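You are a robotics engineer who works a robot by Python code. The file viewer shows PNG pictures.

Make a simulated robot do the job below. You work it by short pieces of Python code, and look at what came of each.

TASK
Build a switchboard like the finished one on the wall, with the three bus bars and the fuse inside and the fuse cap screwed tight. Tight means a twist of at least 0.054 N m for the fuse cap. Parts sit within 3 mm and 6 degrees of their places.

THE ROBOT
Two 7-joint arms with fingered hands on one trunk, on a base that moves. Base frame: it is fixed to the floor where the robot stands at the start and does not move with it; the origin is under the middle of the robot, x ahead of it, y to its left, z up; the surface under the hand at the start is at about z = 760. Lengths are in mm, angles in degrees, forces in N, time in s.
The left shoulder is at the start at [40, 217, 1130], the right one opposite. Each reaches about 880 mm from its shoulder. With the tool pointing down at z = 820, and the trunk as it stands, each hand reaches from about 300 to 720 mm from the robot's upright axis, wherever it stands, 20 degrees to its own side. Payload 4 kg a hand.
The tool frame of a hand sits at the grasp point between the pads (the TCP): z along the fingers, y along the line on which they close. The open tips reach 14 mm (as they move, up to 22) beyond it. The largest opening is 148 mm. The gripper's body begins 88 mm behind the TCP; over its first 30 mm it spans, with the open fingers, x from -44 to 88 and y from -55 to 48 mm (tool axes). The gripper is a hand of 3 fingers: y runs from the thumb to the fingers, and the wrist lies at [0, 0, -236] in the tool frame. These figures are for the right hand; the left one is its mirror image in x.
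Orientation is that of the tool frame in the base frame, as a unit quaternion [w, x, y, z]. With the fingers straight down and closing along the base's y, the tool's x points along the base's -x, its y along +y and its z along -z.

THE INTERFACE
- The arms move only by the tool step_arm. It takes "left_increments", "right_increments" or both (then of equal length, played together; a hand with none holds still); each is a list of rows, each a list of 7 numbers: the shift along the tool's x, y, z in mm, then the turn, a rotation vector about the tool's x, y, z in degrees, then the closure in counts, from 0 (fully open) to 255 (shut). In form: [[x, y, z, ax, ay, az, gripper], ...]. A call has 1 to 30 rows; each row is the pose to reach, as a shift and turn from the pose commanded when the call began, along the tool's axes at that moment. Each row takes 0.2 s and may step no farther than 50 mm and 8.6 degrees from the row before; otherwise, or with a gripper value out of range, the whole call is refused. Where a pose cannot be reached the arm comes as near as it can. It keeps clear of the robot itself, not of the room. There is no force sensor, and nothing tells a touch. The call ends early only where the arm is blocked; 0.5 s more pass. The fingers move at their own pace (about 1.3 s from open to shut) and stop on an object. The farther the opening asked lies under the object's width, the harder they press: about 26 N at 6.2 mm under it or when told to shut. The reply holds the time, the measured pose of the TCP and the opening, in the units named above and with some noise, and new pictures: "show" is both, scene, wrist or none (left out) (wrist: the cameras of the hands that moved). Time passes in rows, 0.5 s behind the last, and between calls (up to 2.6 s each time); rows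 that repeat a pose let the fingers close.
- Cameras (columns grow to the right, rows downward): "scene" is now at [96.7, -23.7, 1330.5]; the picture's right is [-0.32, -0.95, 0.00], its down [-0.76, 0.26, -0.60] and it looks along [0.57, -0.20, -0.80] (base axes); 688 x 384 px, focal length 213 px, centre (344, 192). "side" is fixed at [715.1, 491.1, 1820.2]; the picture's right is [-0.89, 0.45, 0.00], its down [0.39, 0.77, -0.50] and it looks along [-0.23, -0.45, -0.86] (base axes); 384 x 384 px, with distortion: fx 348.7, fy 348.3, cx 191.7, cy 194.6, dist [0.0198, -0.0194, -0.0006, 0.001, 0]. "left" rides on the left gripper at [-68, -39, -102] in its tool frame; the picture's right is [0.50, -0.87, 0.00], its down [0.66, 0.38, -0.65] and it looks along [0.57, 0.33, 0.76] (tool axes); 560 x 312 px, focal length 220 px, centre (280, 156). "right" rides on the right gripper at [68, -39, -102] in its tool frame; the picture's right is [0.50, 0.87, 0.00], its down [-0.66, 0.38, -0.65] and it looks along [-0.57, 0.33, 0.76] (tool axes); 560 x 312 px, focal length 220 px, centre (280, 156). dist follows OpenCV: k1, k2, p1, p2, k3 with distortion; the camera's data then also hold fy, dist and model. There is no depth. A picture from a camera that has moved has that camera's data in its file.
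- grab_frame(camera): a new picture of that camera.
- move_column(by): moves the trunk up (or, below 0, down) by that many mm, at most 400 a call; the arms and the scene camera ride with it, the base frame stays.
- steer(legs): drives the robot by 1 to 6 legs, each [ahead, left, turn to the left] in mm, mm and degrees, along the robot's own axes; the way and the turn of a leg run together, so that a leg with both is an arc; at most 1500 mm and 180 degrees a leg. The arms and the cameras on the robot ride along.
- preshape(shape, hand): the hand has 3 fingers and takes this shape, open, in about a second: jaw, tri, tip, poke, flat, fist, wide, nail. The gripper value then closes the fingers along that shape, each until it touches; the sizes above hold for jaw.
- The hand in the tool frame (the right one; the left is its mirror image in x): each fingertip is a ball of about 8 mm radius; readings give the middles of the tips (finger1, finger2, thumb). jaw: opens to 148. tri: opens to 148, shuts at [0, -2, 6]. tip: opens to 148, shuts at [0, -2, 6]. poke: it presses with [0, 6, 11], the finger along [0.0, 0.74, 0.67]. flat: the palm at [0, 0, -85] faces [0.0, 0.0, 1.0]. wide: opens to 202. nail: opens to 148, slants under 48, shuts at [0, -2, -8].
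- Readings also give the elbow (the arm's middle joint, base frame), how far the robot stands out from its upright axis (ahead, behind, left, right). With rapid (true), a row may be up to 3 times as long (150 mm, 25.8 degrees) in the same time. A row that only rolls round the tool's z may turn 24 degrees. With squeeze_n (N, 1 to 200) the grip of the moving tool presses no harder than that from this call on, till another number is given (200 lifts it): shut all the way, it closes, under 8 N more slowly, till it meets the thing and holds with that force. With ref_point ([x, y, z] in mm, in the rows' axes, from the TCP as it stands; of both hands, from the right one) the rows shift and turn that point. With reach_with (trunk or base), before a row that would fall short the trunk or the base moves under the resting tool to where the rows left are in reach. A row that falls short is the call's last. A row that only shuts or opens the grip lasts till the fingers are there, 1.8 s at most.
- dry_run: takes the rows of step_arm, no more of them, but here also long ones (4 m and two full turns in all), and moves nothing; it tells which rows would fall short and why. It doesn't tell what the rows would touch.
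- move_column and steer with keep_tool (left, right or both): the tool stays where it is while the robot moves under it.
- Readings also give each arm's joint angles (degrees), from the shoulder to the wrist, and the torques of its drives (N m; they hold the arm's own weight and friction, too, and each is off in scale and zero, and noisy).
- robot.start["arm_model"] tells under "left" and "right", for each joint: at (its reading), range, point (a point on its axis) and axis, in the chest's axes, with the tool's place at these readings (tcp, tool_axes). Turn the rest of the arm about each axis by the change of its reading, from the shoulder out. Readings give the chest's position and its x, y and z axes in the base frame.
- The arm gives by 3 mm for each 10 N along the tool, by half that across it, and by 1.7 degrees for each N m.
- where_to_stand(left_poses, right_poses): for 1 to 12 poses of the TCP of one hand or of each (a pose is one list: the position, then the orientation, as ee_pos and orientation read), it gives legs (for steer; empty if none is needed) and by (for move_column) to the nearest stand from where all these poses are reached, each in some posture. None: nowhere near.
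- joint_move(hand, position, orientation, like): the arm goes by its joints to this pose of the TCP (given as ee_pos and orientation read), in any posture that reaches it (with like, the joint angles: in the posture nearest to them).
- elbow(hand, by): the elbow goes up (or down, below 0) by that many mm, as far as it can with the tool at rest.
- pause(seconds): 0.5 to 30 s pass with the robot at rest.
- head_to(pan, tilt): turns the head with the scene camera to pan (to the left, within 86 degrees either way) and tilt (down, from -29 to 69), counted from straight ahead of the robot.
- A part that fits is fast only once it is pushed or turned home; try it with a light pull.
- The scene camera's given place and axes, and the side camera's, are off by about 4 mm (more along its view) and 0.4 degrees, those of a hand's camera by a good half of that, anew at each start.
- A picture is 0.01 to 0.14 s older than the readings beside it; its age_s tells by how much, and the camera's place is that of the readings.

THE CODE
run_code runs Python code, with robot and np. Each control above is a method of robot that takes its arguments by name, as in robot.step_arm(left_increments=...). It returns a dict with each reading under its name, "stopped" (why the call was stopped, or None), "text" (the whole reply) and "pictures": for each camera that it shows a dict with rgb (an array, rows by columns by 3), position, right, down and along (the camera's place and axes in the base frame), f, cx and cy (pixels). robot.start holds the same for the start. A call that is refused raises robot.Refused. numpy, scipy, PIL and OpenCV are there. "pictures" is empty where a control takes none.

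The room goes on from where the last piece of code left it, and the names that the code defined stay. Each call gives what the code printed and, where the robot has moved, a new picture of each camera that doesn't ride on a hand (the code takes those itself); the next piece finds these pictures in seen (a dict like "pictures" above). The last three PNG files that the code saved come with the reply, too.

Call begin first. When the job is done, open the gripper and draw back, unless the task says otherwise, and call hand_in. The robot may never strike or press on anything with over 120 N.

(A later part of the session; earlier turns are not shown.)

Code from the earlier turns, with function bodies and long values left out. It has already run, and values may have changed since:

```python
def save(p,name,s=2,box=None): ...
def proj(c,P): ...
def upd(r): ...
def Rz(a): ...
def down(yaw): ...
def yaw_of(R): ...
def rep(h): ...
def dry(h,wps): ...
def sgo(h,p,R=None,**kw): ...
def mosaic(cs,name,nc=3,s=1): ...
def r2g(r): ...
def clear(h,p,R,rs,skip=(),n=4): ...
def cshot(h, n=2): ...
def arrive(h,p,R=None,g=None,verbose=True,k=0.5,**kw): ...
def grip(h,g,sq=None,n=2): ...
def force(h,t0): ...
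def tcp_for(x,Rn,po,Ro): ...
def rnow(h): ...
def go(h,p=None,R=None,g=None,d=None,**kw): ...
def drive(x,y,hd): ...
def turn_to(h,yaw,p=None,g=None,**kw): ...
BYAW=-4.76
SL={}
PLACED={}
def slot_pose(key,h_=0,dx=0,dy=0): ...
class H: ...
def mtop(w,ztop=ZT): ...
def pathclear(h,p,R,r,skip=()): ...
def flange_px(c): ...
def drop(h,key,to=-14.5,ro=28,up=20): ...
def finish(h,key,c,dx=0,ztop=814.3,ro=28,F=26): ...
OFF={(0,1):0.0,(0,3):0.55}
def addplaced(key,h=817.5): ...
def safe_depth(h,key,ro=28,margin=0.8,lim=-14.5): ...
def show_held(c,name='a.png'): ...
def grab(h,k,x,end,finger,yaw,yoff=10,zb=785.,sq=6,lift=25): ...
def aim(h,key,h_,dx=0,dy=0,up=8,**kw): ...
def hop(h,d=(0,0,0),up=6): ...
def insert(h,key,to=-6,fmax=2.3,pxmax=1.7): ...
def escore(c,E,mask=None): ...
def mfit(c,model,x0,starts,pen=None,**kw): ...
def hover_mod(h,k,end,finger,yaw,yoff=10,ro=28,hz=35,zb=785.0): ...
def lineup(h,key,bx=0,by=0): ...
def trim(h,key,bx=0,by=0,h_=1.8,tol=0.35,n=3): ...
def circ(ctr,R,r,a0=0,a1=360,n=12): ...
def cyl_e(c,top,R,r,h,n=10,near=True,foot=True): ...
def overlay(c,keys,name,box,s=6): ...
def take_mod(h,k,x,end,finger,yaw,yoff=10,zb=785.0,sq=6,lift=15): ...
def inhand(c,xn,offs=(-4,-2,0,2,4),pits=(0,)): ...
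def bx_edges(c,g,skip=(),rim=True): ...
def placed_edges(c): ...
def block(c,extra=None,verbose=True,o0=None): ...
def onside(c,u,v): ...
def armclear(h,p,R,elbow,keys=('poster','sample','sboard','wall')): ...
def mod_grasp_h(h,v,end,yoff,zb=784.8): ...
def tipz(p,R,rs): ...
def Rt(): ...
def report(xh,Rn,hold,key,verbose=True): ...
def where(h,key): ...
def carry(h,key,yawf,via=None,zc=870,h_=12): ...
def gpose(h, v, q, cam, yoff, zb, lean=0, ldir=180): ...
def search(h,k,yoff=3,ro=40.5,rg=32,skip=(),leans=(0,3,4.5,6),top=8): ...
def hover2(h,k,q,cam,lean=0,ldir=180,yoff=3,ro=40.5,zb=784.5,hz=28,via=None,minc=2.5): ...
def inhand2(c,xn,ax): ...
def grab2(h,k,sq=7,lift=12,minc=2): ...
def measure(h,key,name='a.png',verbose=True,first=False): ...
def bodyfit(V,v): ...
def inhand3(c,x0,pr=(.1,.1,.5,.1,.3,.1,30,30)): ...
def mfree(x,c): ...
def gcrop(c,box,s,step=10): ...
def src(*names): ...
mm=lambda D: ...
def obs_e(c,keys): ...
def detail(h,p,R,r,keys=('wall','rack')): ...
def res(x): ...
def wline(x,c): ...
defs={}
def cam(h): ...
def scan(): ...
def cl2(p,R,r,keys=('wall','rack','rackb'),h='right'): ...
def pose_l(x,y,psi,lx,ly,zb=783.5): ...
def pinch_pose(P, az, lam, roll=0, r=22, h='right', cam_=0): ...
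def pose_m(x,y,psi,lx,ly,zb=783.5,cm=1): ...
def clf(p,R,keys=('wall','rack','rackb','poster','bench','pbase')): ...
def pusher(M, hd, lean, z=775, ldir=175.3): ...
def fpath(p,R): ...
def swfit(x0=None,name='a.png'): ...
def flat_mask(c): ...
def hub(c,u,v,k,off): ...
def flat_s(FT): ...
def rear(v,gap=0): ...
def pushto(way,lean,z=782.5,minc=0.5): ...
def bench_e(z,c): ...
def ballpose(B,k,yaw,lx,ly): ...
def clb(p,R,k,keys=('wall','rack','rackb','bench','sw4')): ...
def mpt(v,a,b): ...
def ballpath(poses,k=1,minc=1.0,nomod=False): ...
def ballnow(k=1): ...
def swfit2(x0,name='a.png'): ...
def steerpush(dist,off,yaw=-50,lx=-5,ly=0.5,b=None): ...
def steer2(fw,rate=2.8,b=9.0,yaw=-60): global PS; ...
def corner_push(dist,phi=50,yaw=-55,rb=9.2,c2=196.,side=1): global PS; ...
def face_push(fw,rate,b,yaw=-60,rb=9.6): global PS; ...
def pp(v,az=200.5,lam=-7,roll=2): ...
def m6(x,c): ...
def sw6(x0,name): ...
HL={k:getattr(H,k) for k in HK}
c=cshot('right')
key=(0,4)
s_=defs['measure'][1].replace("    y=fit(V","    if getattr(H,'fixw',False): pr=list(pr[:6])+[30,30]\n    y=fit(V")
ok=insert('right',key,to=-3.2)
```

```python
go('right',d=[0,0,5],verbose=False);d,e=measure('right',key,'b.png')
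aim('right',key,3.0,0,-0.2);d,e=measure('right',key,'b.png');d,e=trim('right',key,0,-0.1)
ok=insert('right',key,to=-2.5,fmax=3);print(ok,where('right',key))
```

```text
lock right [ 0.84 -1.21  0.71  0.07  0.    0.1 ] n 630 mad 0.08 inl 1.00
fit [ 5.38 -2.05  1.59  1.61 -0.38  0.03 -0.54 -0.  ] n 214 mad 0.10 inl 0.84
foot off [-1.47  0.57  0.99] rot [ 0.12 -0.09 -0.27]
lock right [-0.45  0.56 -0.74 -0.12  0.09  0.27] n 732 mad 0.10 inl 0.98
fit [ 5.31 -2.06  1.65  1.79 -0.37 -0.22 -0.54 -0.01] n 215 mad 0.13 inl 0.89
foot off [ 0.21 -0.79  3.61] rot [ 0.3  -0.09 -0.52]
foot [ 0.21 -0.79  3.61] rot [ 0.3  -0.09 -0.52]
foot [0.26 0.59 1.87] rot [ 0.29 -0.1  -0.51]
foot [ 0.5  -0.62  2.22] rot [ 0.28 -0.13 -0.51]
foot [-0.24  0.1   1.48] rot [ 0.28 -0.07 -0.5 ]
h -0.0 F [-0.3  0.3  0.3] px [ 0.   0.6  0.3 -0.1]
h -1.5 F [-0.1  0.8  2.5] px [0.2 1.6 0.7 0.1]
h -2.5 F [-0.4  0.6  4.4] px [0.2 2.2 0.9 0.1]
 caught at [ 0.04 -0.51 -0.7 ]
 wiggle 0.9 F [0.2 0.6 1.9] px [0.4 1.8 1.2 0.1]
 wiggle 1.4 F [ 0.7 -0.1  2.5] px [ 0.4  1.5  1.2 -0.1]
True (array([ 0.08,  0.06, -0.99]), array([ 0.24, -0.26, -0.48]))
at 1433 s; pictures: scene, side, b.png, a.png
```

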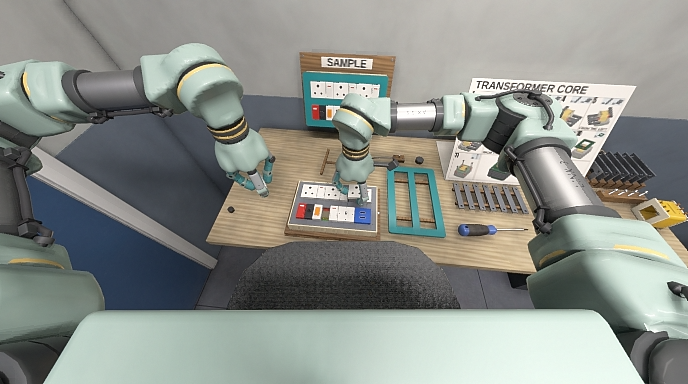

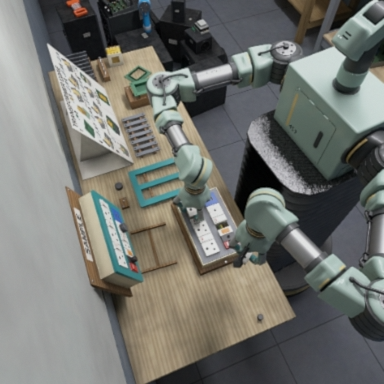

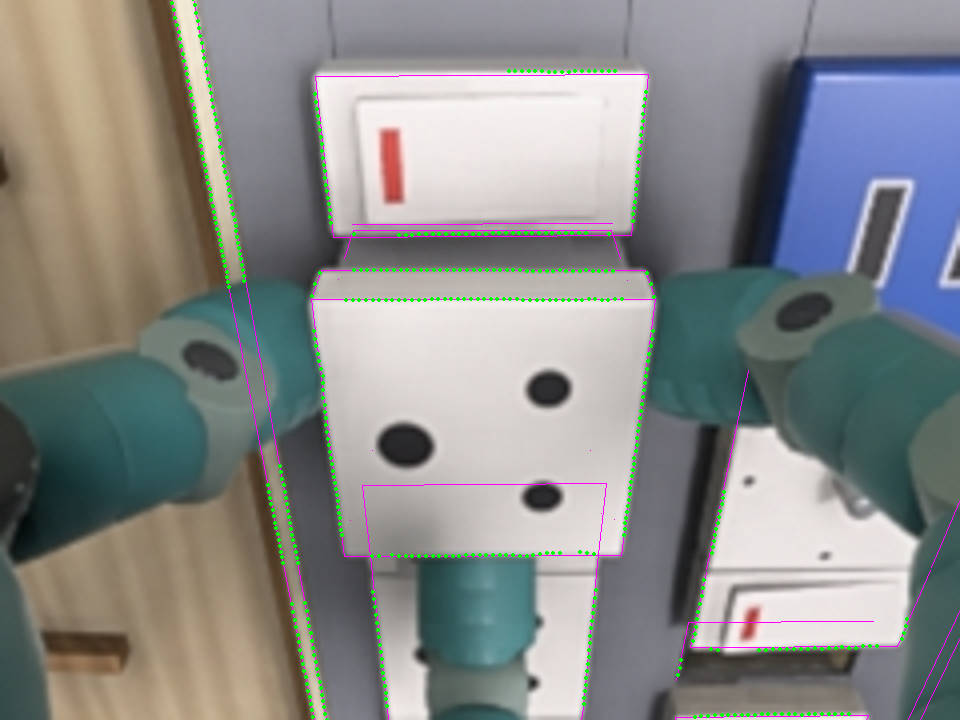

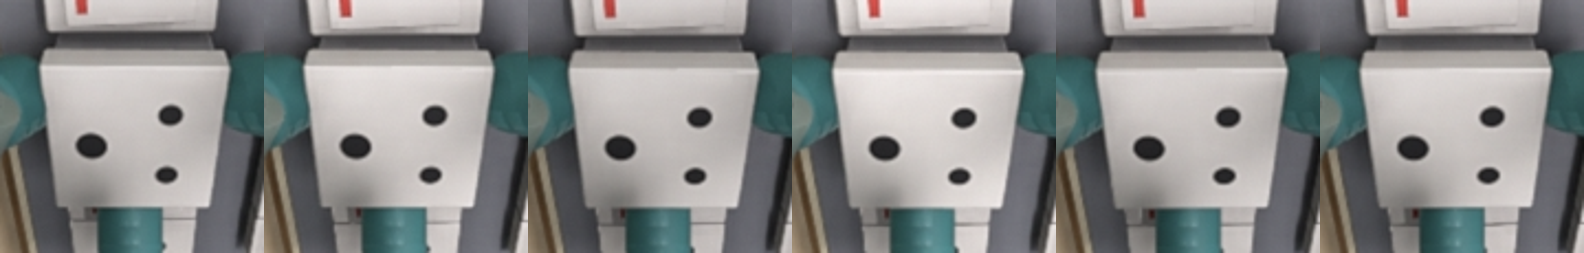

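```python
go('right',d=[0,0,6],verbose=False);d,e=measure('right',key,'b.png',first=True)
aim('right',key,3.0,0,0.7);d,e=measure('right',key,'b.png');d,e=trim('right',key,0,0.75)
ok=insert('right',key,to=-2.8,fmax=5,pxmax=1.1);print(ok,where('right',key))
```

```text
lock right [-0.73  1.05  0.19 -0.09  0.08  0.25] n 741 mad 0.09 inl 0.96
fit [ 5.66 -1.6   1.24  1.92 -0.63 -0.   -0.54 -0.01] n 215 mad 0.12 inl 0.86
foot off [-0.39 -0.67  3.08] rot [ 0.4  -0.34 -0.28]
lock right [ 0.21 -0.1  -0.52  0.17 -0.11 -0.22] n 626 mad 0.09 inl 0.99
fit [ 5.78 -1.68  1.07  1.52 -0.63 -0.02 -0.54 -0.01] n 187 mad 0.07 inl 0.99
foot off [0.01 0.61 3.8 ] rot [-0.57  0.11  0.21]
foot [0.01 0.61 3.8 ] rot [-0.57  0.11  0.21]
h 2.3 F [-0.  -0.1  0. ] px [-0.   0.5  0.  -0.3]
h 0.8 F [-0.2  0.2  0.1] px [-0.   0.5  0.  -0.3]
h -0.7 F [-0.1  0.4  0.2] px [-0.1  0.4  0.1 -0.3]
h -2.2 F [-0.4  1.   3.1] px [ 0.1  0.4  0.3 -0.1]
h -2.8 F [-0.1  1.   3.5] px [ 0.   0.3  0.3 -0.1]
True (array([ 0.25,  1.35, -0.58]), array([-0.37, -0.  ,  0.25]))
at 1438 s; pictures: scene, side, b.png, a.png
```

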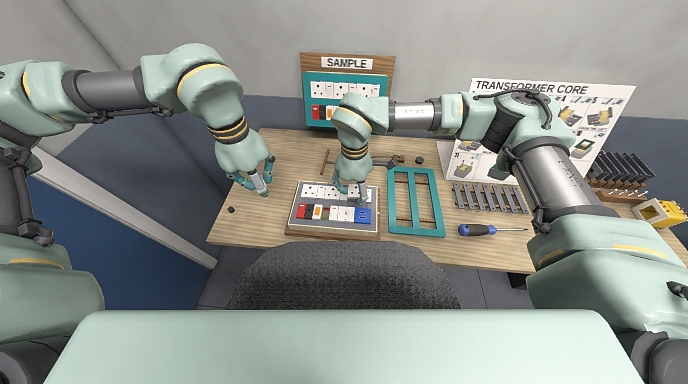

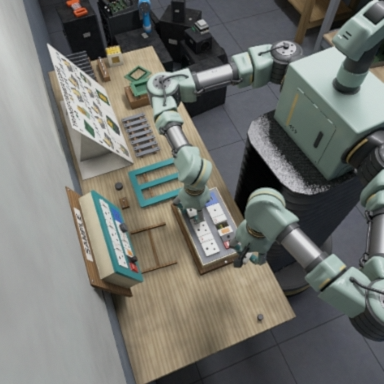

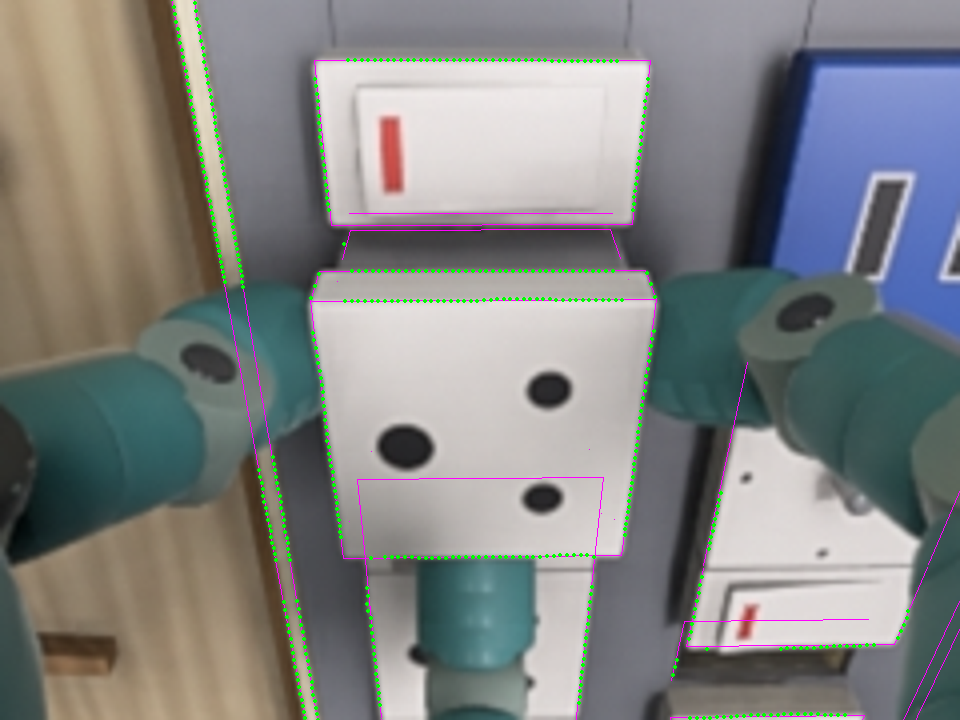

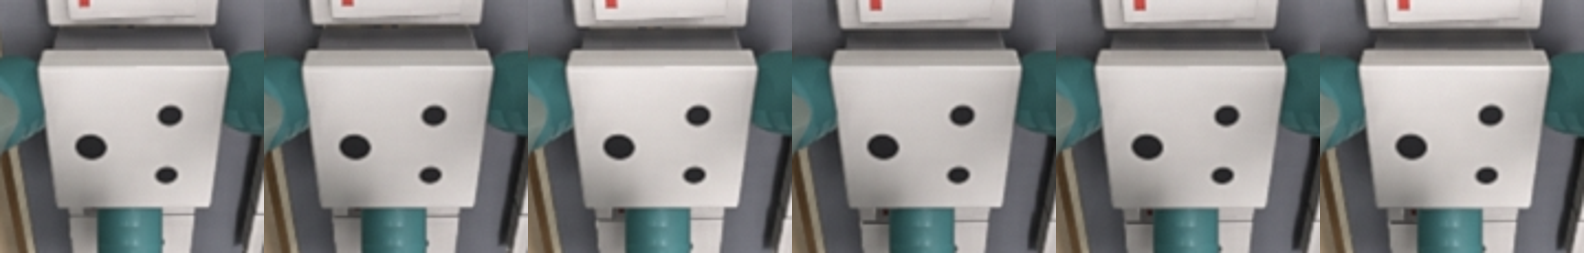

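```python
for i in range(4):
    d,e=where('right',key);print(d,e,force('right',H.t0).round(1),flange_px(H.c).round(1))
    err=np.array([0,0.65])-d[:2]
    if abs(err).max()<0.3: break
    hop('right',Rz(BYAW)@np.r_[err*0.6,0],up=4)
```

```text
[ 0.26  1.35 -0.58] [-0.37 -0.    0.24] [-0.1  1.   3.5] [-1.2 -2.8  1.   nan]
[-0.23  1.23 -0.82] [-0.34 -0.04  0.26] [0.  1.2 4.6] [-0.7 -2.6  1.4  nan]
[ 0.09  0.85 -0.6 ] [-0.42  0.    0.24] [0.  0.7 3.1] [-1.2 -2.7  0.9  nan]
at 1440 s; pictures: scene, side
```

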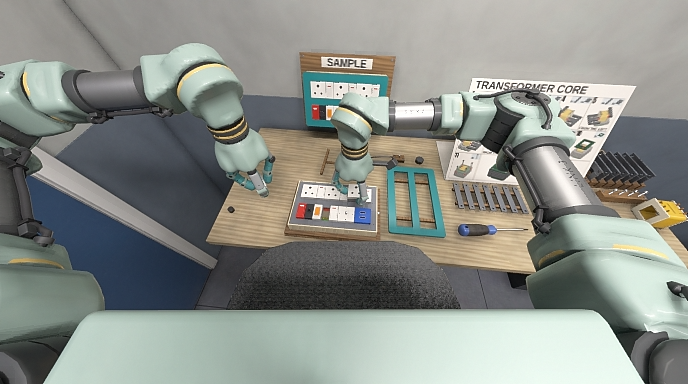

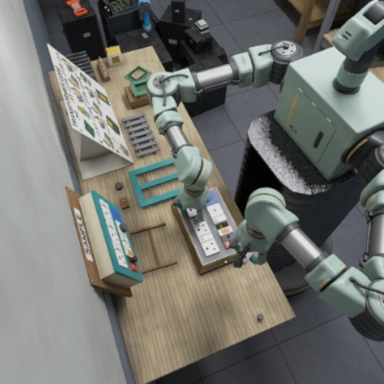

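```python
x,c=drop('right',key,to=H.h,ro=42,up=28);overlay(c,[key,(0,5),(0,3)],'b.png',(150,20,420,220),4)
```

```text
F [0.02 0.74 3.08]
right grip 137.83783783783784 w 70.7 tips [[36.7, 20.7, 6.5], [-41.1, 23.6, 5.5], [0.1, -42.1, 5.7]]
lock right [ 0.19 -0.3  -0.31  0.12 -0.14 -0.24] n 698 mad 0.08 inl 1.00
seated off [ 0.43  0.49  0.05  0.18 -2.18  0.18] n 154 mad 0.05 inl 0.98
at 1443 s; pictures: scene, side, a.png, b.png
```

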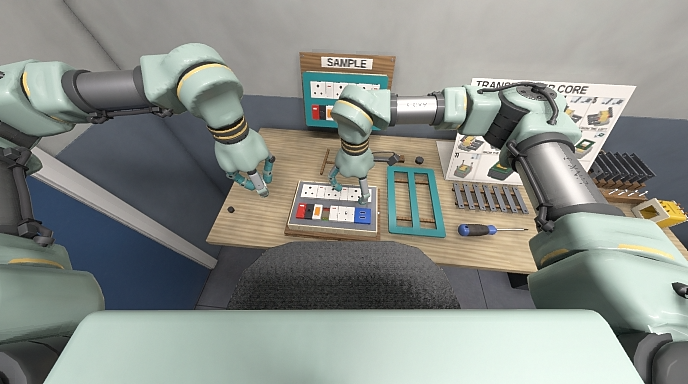

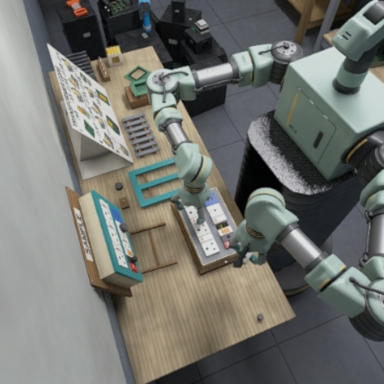

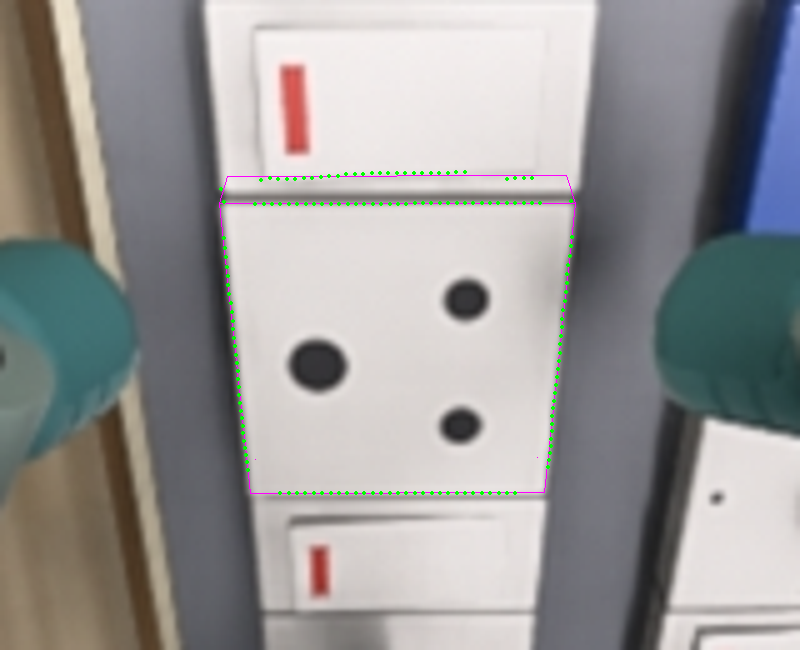

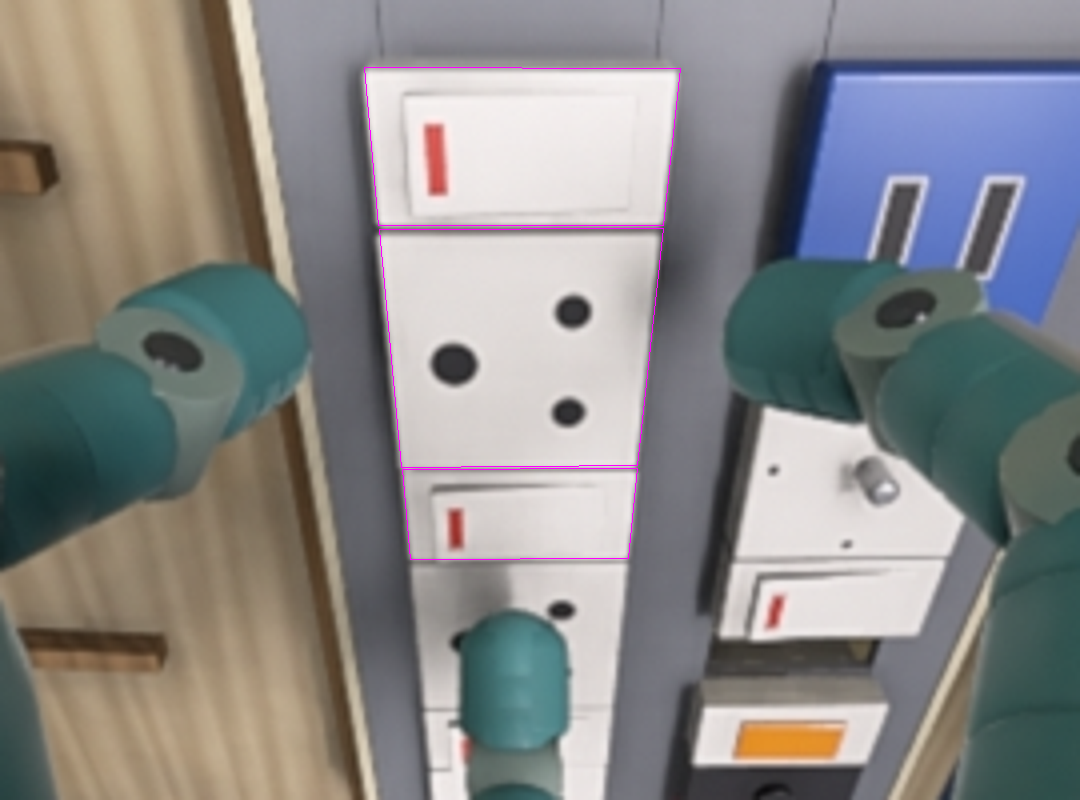

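```python
x=finish('right',key,c,0,814.3,ro=42);addplaced(key,0);OFF[key]=x[1]
c=block(cshot('right'));overlay(c,[key,(0,5),(0,3)],'a.png',(200,20,380,180),6)
```

```text
push [ 33. -56.] read z [831.9, 831.8, 831.6, 831.5, 831.4, 830.4, 830.3] F [1.0, 4.0, 8.0, 13.0, 17.0, 22.0, 27.0]
lock right [-0.22 -0.01 -0.    0.01  0.03  0.02] n 692 mad 0.08 inl 1.00
seated off [ 0.18  0.53 -0.04  0.24 -1.73  0.04] n 154 mad 0.09 inl 0.92
lock right [-0.17  0.01 -0.05  0.01  0.14  0.03] n 756 mad 0.09 inl 0.99
at 1455 s; pictures: scene, side, b.png, a.png
```

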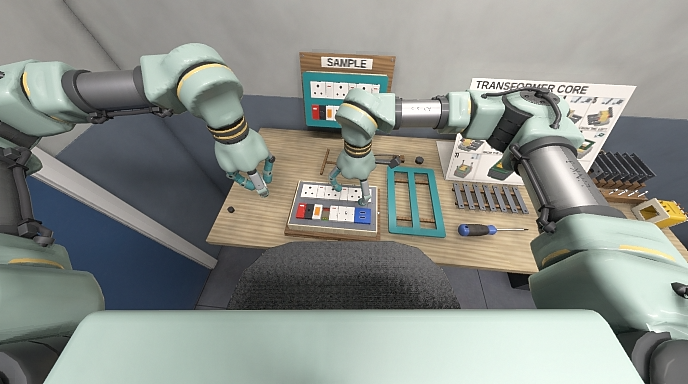

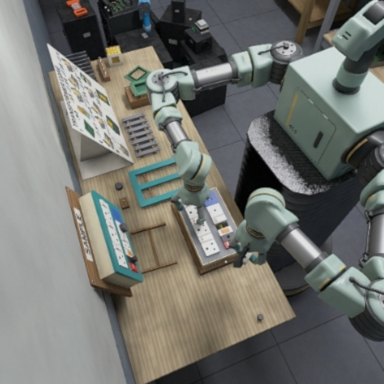

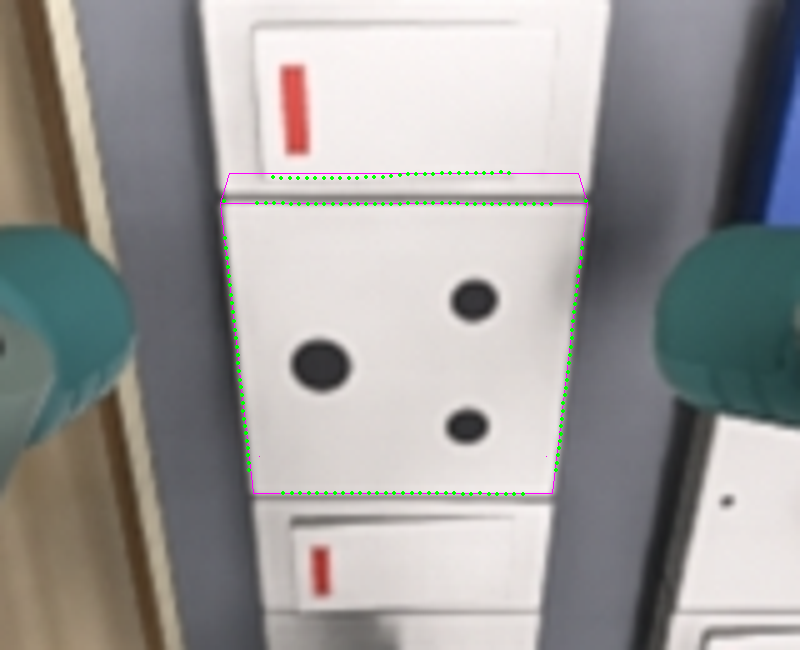

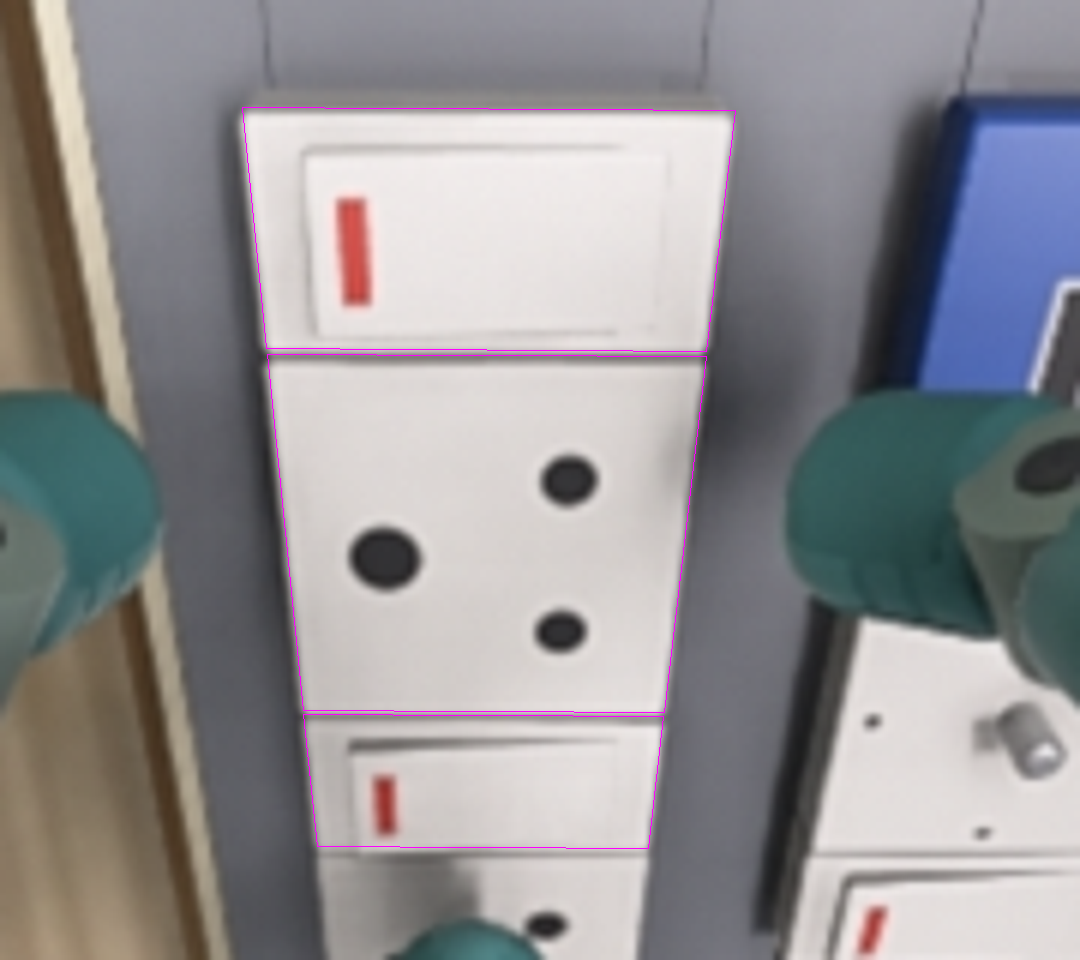

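```python
go('right',d=[0,0,60],verbose=False);sgo('right',[440,-170,930],down(70),verbose=False)
for k,v in HL.items(): setattr(H,k,v)
H.fixw=False;key=(1,3)
c=cshot('left');H.x=inhand3(c,H.x);show_held(c,'c.png')
for h_ in(12,0,-3,-6):
    p,R=tcp_for(H.x,H.Rn,slot_pose(key,h_),Rt());print(h_,p,round(yaw_of(R)),clear('left',p,R,rnow('left')),clear('left',p,R,29))
carry('left',key,25,zc=890)
d,e=lineup('left',key,0,0.1)
```

```text
fit [-9.04 -4.85  2.63 -0.22  2.24  0.93 -0.    0.  ] n 143 mad 0.14 inl 0.97
12 [405.85 110.21 847.23] 24 [(15.8, 'r14'), (17.3, 'r12'), (19.0, 'p12'), (19.0, 'p14')] [(15.9, 'r14'), (17.6, 'r12'), (19.0, 'boss'), (19.1, 'p14')]
0 [405.85 110.21 835.23] 24 [(3.8, 'r14'), (5.3, 'r12'), (7.0, 'p12'), (7.0, 'p14')] [(3.9, 'r14'), (5.6, 'r12'), (7.1, 'p14'), (7.3, 'p12')]
-3 [405.85 110.21 832.23] 24 [(0.8, 'r14'), (2.3, 'r12'), (4.0, 'p12'), (4.0, 'p14')] [(0.9, 'r14'), (2.6, 'r12'), (4.1, 'p14'), (4.3, 'p12')]
-6 [405.85 110.21 829.23] 24 [(-2.2, 'r14'), (-0.7, 'r12'), (1.0, 'p12'), (1.0, 'p14')] [(-2.1, 'r14'), (-0.4, 'r12'), (1.1, 'p14'), (1.3, 'p12')]
left t1462 p [406.2 110.3 848.2] err [0.35 0.09 0.97] aerr [ 0.02 -0.08  0.07] yaw 24.4 w 20.8 q [91, 22, -99, 126, -127, 100, 7]
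lock left [-0.43 -0.08 -0.13 -0.22 -0.02  0.22] n 604 mad 0.15 inl 0.99
fit [-9.17 -5.08  2.54 -0.32  2.25  0.7  -0.16  0.61] n 152 mad 0.15 inl 0.97
foot off [ 0.74 -0.03 12.33] rot [ 0.12  0.03 -0.46]
lock left [ 0.36 -0.5   0.93 -0.11 -0.11 -0.03] n 645 mad 0.14 inl 0.98
fit [-9.18 -5.06  2.52 -0.32  2.15  0.64 -0.21  0.63] n 150 mad 0.15 inl 0.97
foot off [-0.31  0.61  2.7 ] rot [ 0.11  0.01 -0.03]
foot [-0.31  0.59  2.71] rot [ 0.12  0.02 -0.03]
foot [-0.09  0.21  2.7 ] rot [ 0.12  0.02 -0.04]
at 1464 s; pictures: scene, side, c.png, b.png
```

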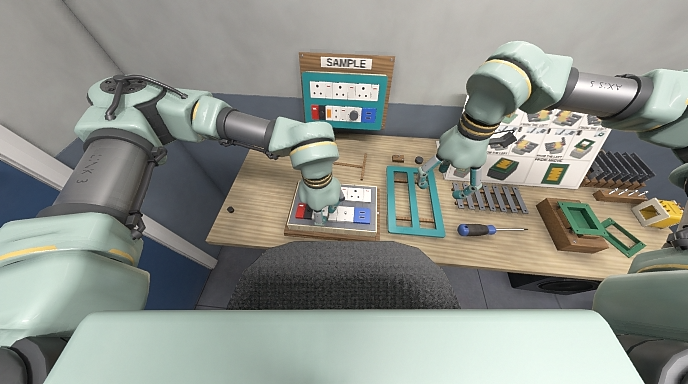

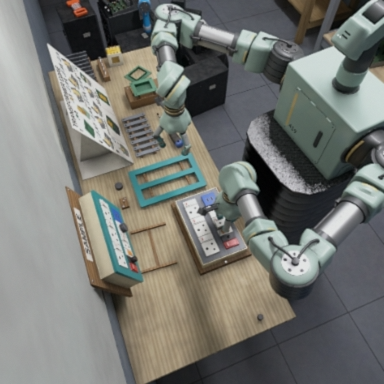

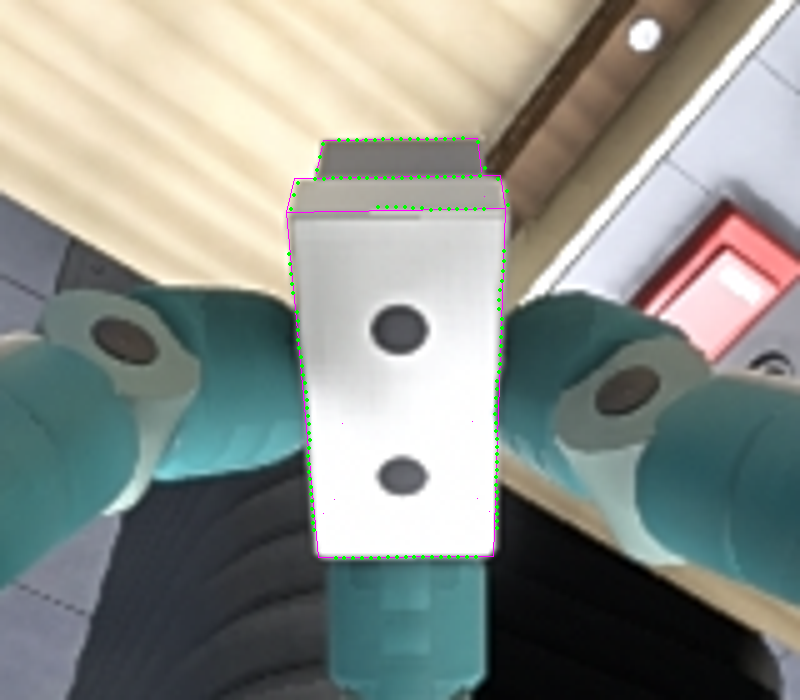

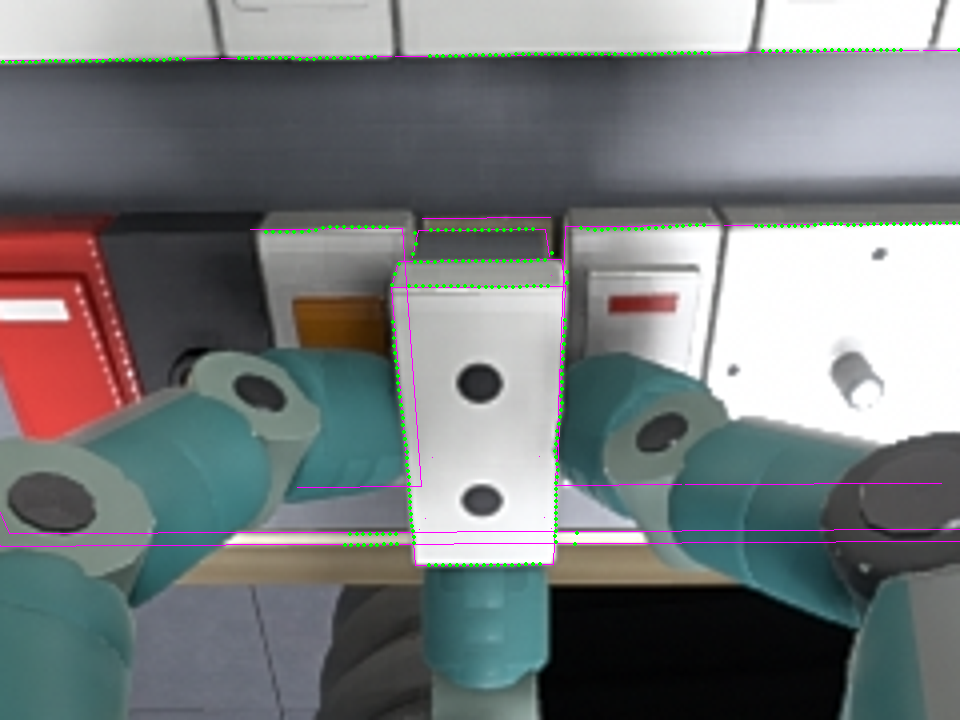

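```python
ok=insert('left',key,to=-2.5,fmax=3.2,pxmax=1.4);print(ok,where('left',key))
```

```text
h 1.2 F [ 0.1 -0.3 -0.6] px [-0.  -0.1  0.   0.2]
h -0.3 F [ 0.3  0.2 -0.5] px [-0.1 -0.1  0.   0.2]
h -1.8 F [-0.6 -0.4 -0. ] px [ 2.2 -0.2  0.2  0.2]
 caught at [ 0.   -0.22 -2.05]
 wiggle 0.9 F [ 0.2 -1.  -0.8] px [-0.2 -0.2  0.2  0.2]
h -2.5 F [-0.3 -0.4  2. ] px [-0.1 -0.2  0.2  0.2]
True (array([-0.05, -0.1 , -2.09]), array([ 0.1 , -0.04, -0.03]))
at 1468 s; pictures: scene, side, a.png
```

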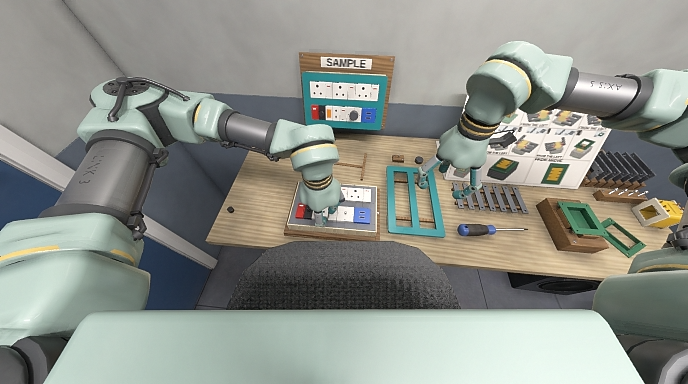

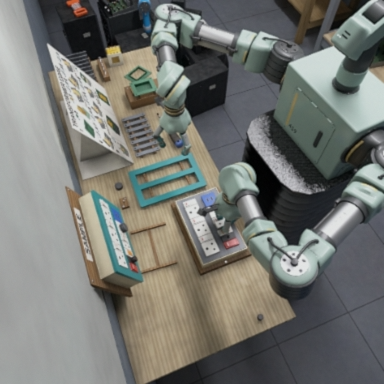

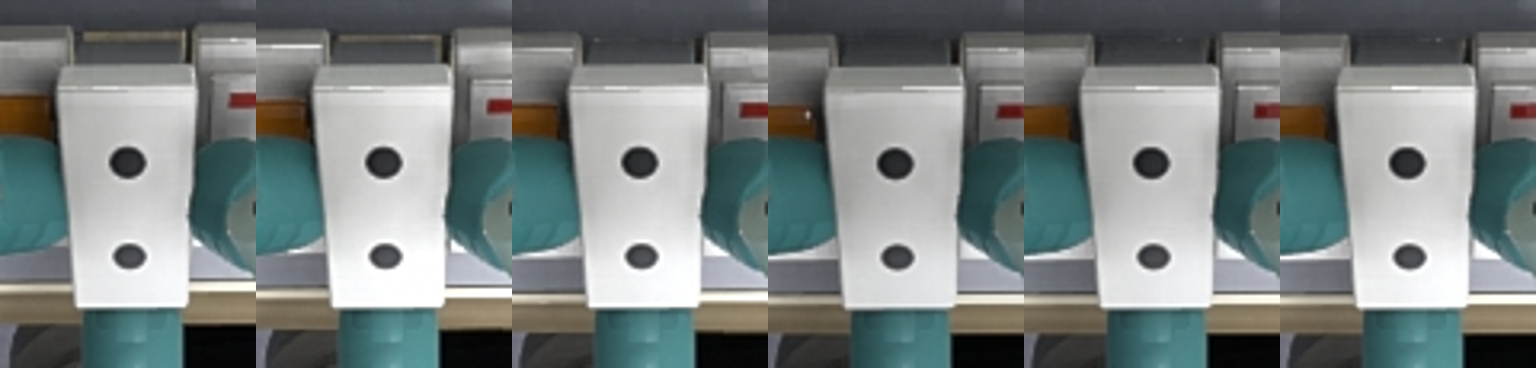

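```python
x,c=drop('left',key,to=H.h,ro=29,up=24);overlay(c,[key,(1,2),(1,4)],'b.png',(190,20,370,180),6)
```

```text
F [-0.25 -0.41  2.  ]
left grip 182.63513513513513 w 44.7 tips [[-25.6, 15.3, 6.2], [24.8, 12.9, 6.0], [0.2, -32.3, 6.5]]
lock left [ 0.11 -0.56  0.46  0.11 -0.02 -0.06] n 684 mad 0.15 inl 1.00
seated off [-0.41 -0.24 -2.26  0.34 -0.03  2.64] n 115 mad 0.15 inl 0.94
at 1470 s; pictures: scene, side, a.png, b.png
```

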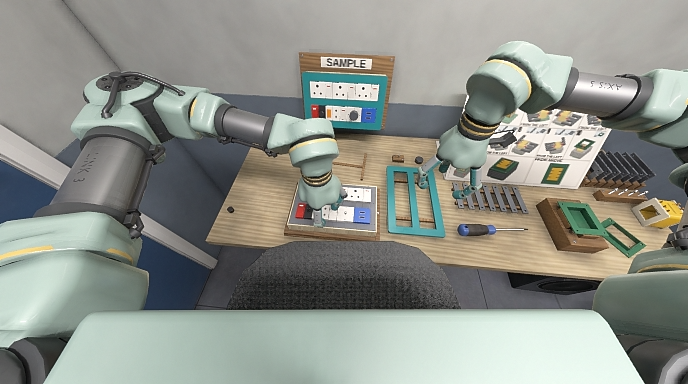

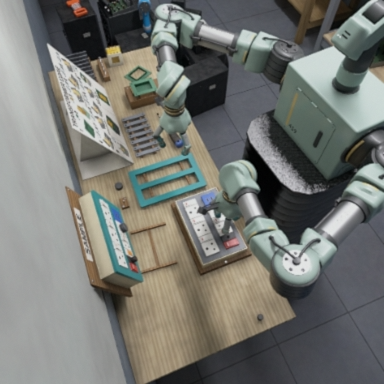

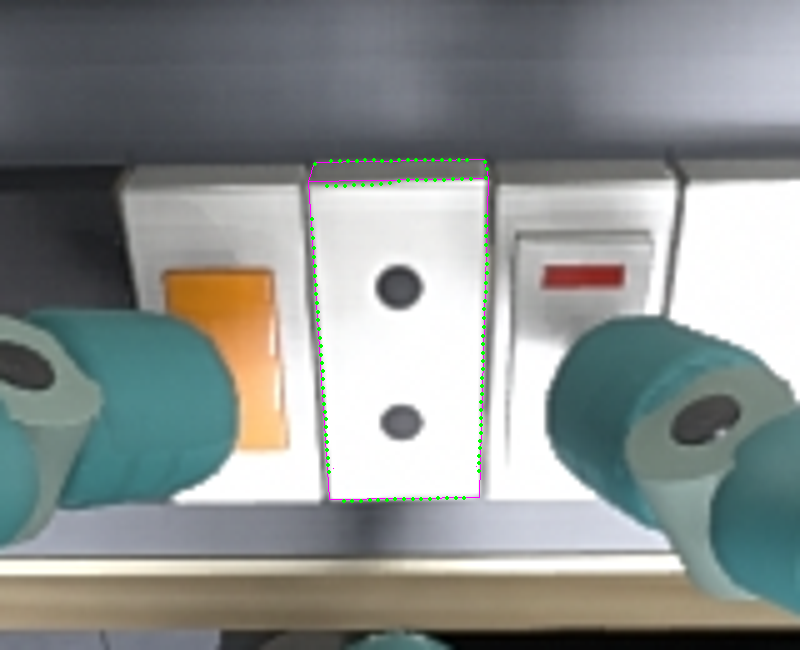

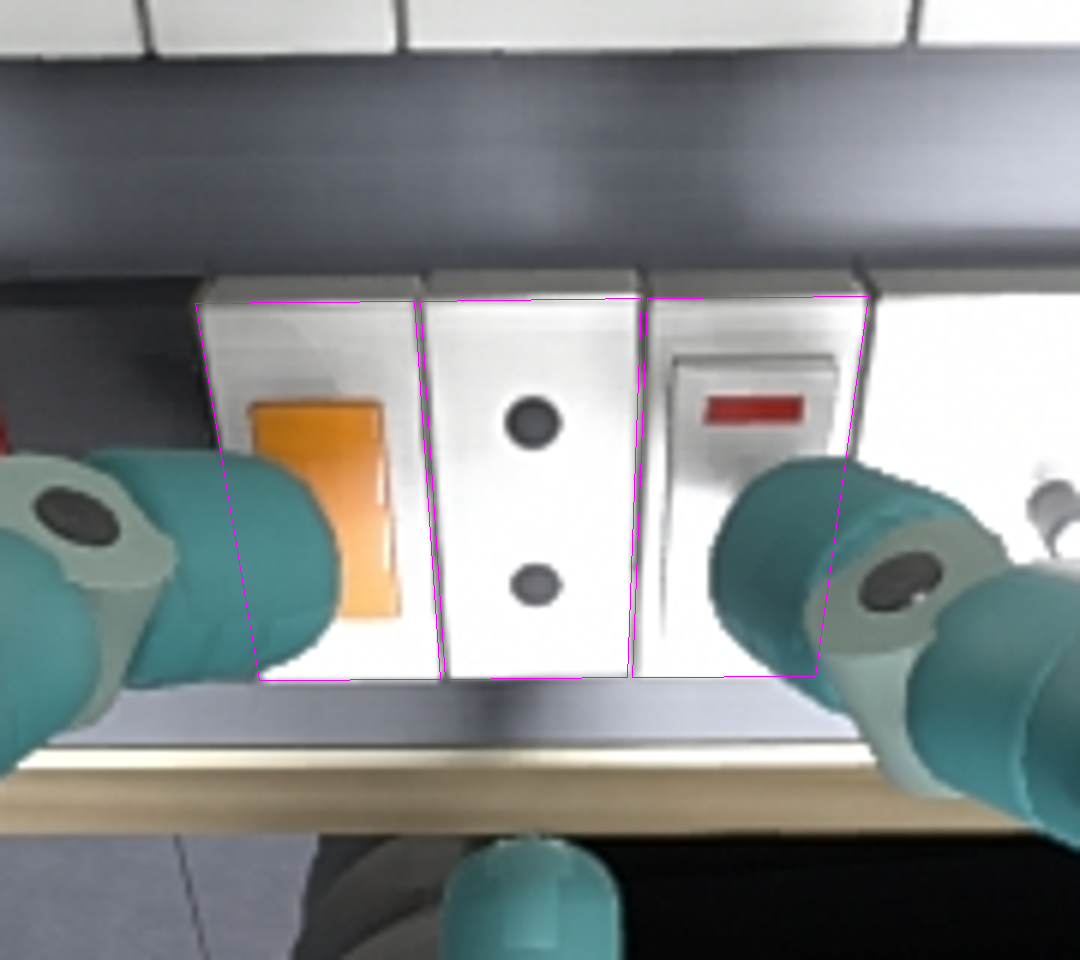

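```python
x=finish('left',key,c,-4,814.3,ro=29);addplaced(key,0);OFF[key]=x[1]
go('left',d=[0,0,55],g=r2g(60),verbose=False);c=block(cshot('left'));overlay(c,list(SL),'a.png',(100,0,460,200),4);print(len(PLACED))
save(seen['scene'],'c.png',6,box=(290,50,400,140))
```

```text
push [-37.  22.] read z [829.7, 829.5, 829.3, 830.6, 830.4, 830.3, 830.2] F [-0.0, 4.0, 9.0, 14.0, 18.0, 23.0, 28.0]
lock left [ 0.65  0.07  0.51  0.46 -0.05 -0.07] n 686 mad 0.15 inl 0.99
seated off [-1.2  -0.1  -2.69  0.39 -1.23  2.09] n 117 mad 0.13 inl 0.99
lock left [ 0.36  0.19 -0.22  0.35  0.28 -0.02] n 616 mad 0.12 inl 1.00
13
at 1482 s; pictures: scene, side, b.png, a.png, c.png
```

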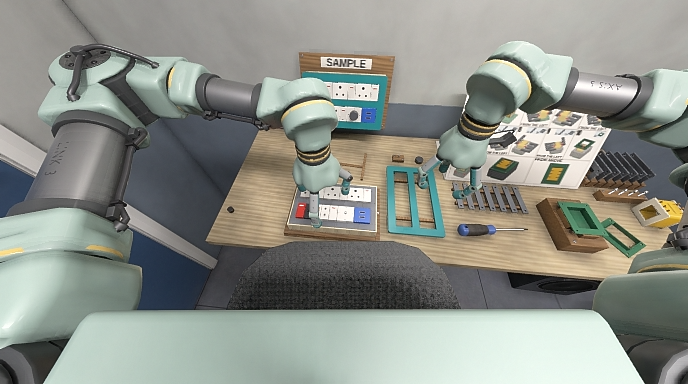

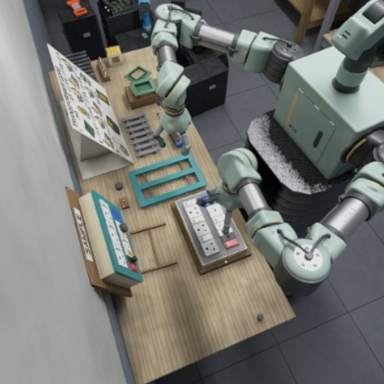

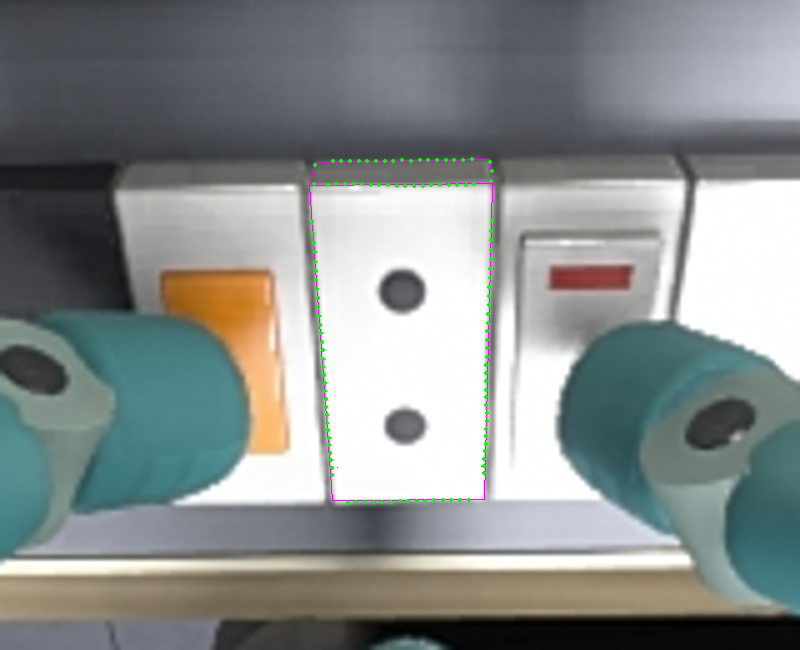

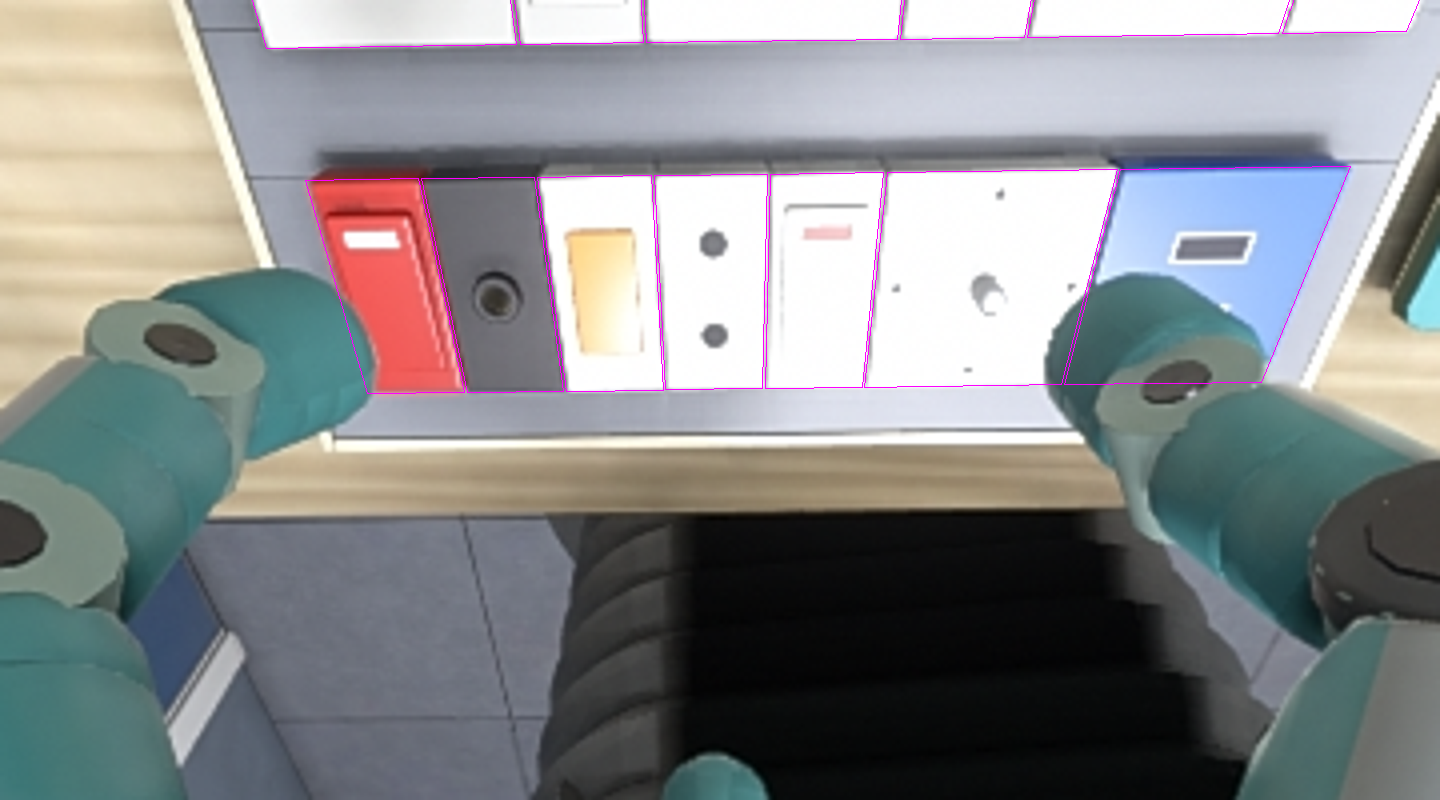

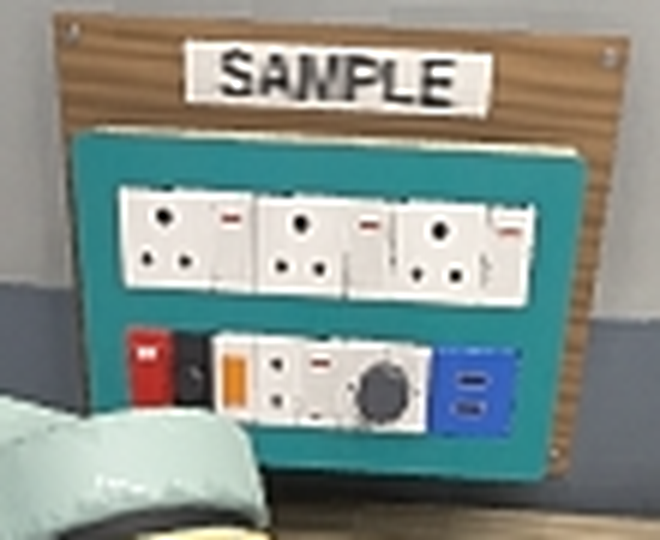

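```python
sgo('left',[400,260,930],down(60),verbose=False)
FUSE=np.array([663.8,-134.8,783.])
for yw in range(-20,260,20):
    p=FUSE+[0,0,3];print(yw,clear('right',p,down(yw),17,skip=['fuse','fblock'],n=2),clear('right',p+[0,0,30],down(yw),17,skip=['fuse','fblock'],n=1),dry('right',[(p+[-60,0,100],down(min(yw,160))),(p+[0,0,30],down(yw)),(p,down(yw))])[:40].replace('\n',' '))
rep('right')
```

```text
-20 [(11.7, 'bench'), (24.6, 'cover')] [(34.1, 'sboard')] every row is in reach right fingertips a
0 [(11.7, 'bench'), (20.1, 'cover')] [(22.4, 'sboard')] every row is in reach right fingertips a
20 [(11.7, 'bench'), (18.1, 'cover')] [(23.0, 'sboard')] every row is in reach right fingertips a
40 [(11.7, 'bench'), (18.7, 'cover')] [(22.8, 'sample')] every row is in reach right fingertips a
60 [(11.7, 'bench'), (21.9, 'cover')] [(27.0, 'sample')] every row is in reach right fingertips a
80 [(11.7, 'bench'), (27.5, 'cover')] [(37.7, 'sample')] every row is in reach right fingertips a
100 [(11.7, 'bench'), (24.6, 'cover')] [(34.1, 'sboard')] every row is in reach right fingertips a
120 [(11.7, 'bench'), (20.1, 'cover')] [(22.4, 'sboard')] every row is in reach right fingertips a
140 [(11.7, 'bench'), (18.1, 'cover')] [(20.5, 'wall')] every row is in reach right fingertips a
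160 [(11.7, 'bench'), (12.8, 'sboard')] [(12.9, 'sboard')] every row is in reach right fingertips a
180 [(-13.9, 'sboard'), (7.7, 'sample')] [(-6.9, 'sboard')] every row is in reach right fingertips a
200 [(-13.9, 'sample'), (2.1, 'sboard')] [(-13.9, 'sample')] every row is in reach right fingertips a
220 [(-21.1, 'sample'), (11.7, 'bench')] [(-11.5, 'sample')] every row is in reach right fingertips a
240 [(7.7, 'sample'), (11.7, 'bench')] [(17.3, 'sample')] every row is in reach right fingertips a
right t1484 p [ 439.6 -172.4  927.8] err [-0.4 -2.4 -2.2] aerr [ 0.16 -0.03 -0.2 ] yaw 69.8 w 67.3 q [99, 53, -93, 125, -118, 110, 58]
at 1484 s; pictures: scene, side
```

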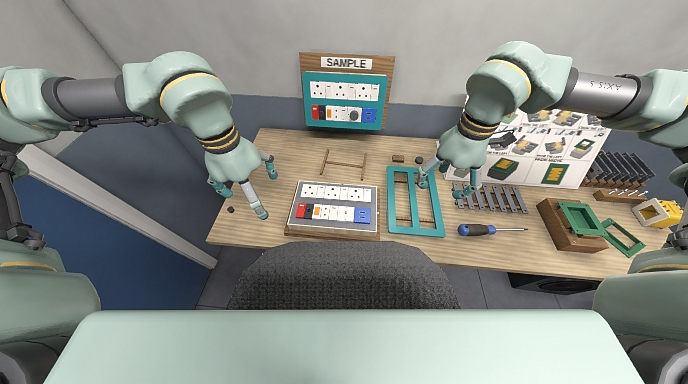

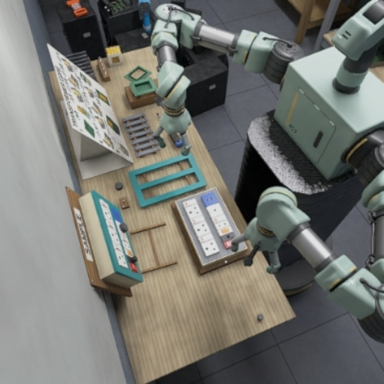

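```python
grip('right',r2g(20),5)
w=FUSE+[-50,-10,90];print(pathclear('right',w,down(-15),20));turn_to('right',-15,w,verbose=False)
FZ=[]
for yw in(-15,85):
    p=FUSE+[0,0,26];print(pathclear('right',p,down(yw),20));arrive('right',p,down(yw),step=15);FZ.append(cshot('right',3))
mosaic([gcrop(c,(245,60,315,130),10,5) for c in FZ],'a.png',2)
print([proj(c,FUSE).round(1) for c in FZ])
```

```text
right grip 213.64864864864865 w 24.1 tips [[15.5, 9.2, 4.5], [-15.9, 9.7, 5.3], [-0.3, -17.4, 5.4]]
(68.7, 'sample')
(15.9, 'fuse')
right t1490 p [ 665.2 -136.3  810.3] err [ 1.4 -1.5  1.3] aerr [ 0.    0.   -0.06] yaw -15.1 w 24.1 q [81, 25, -86, 62, -130, 104, 111]
(15.9, 'fuse')
right t1494 p [ 663.4 -135.4  808.5] err [-0.4 -0.6 -0.5] aerr [-0.24  0.09 -0.03] yaw 85.0 w 24.1 q [87, 25, -98, 62, -117, 96, 15]
[array([278.5, 121.4]), array([278.5, 121.4])]
at 1494 s; pictures: scene, side, a.png
```

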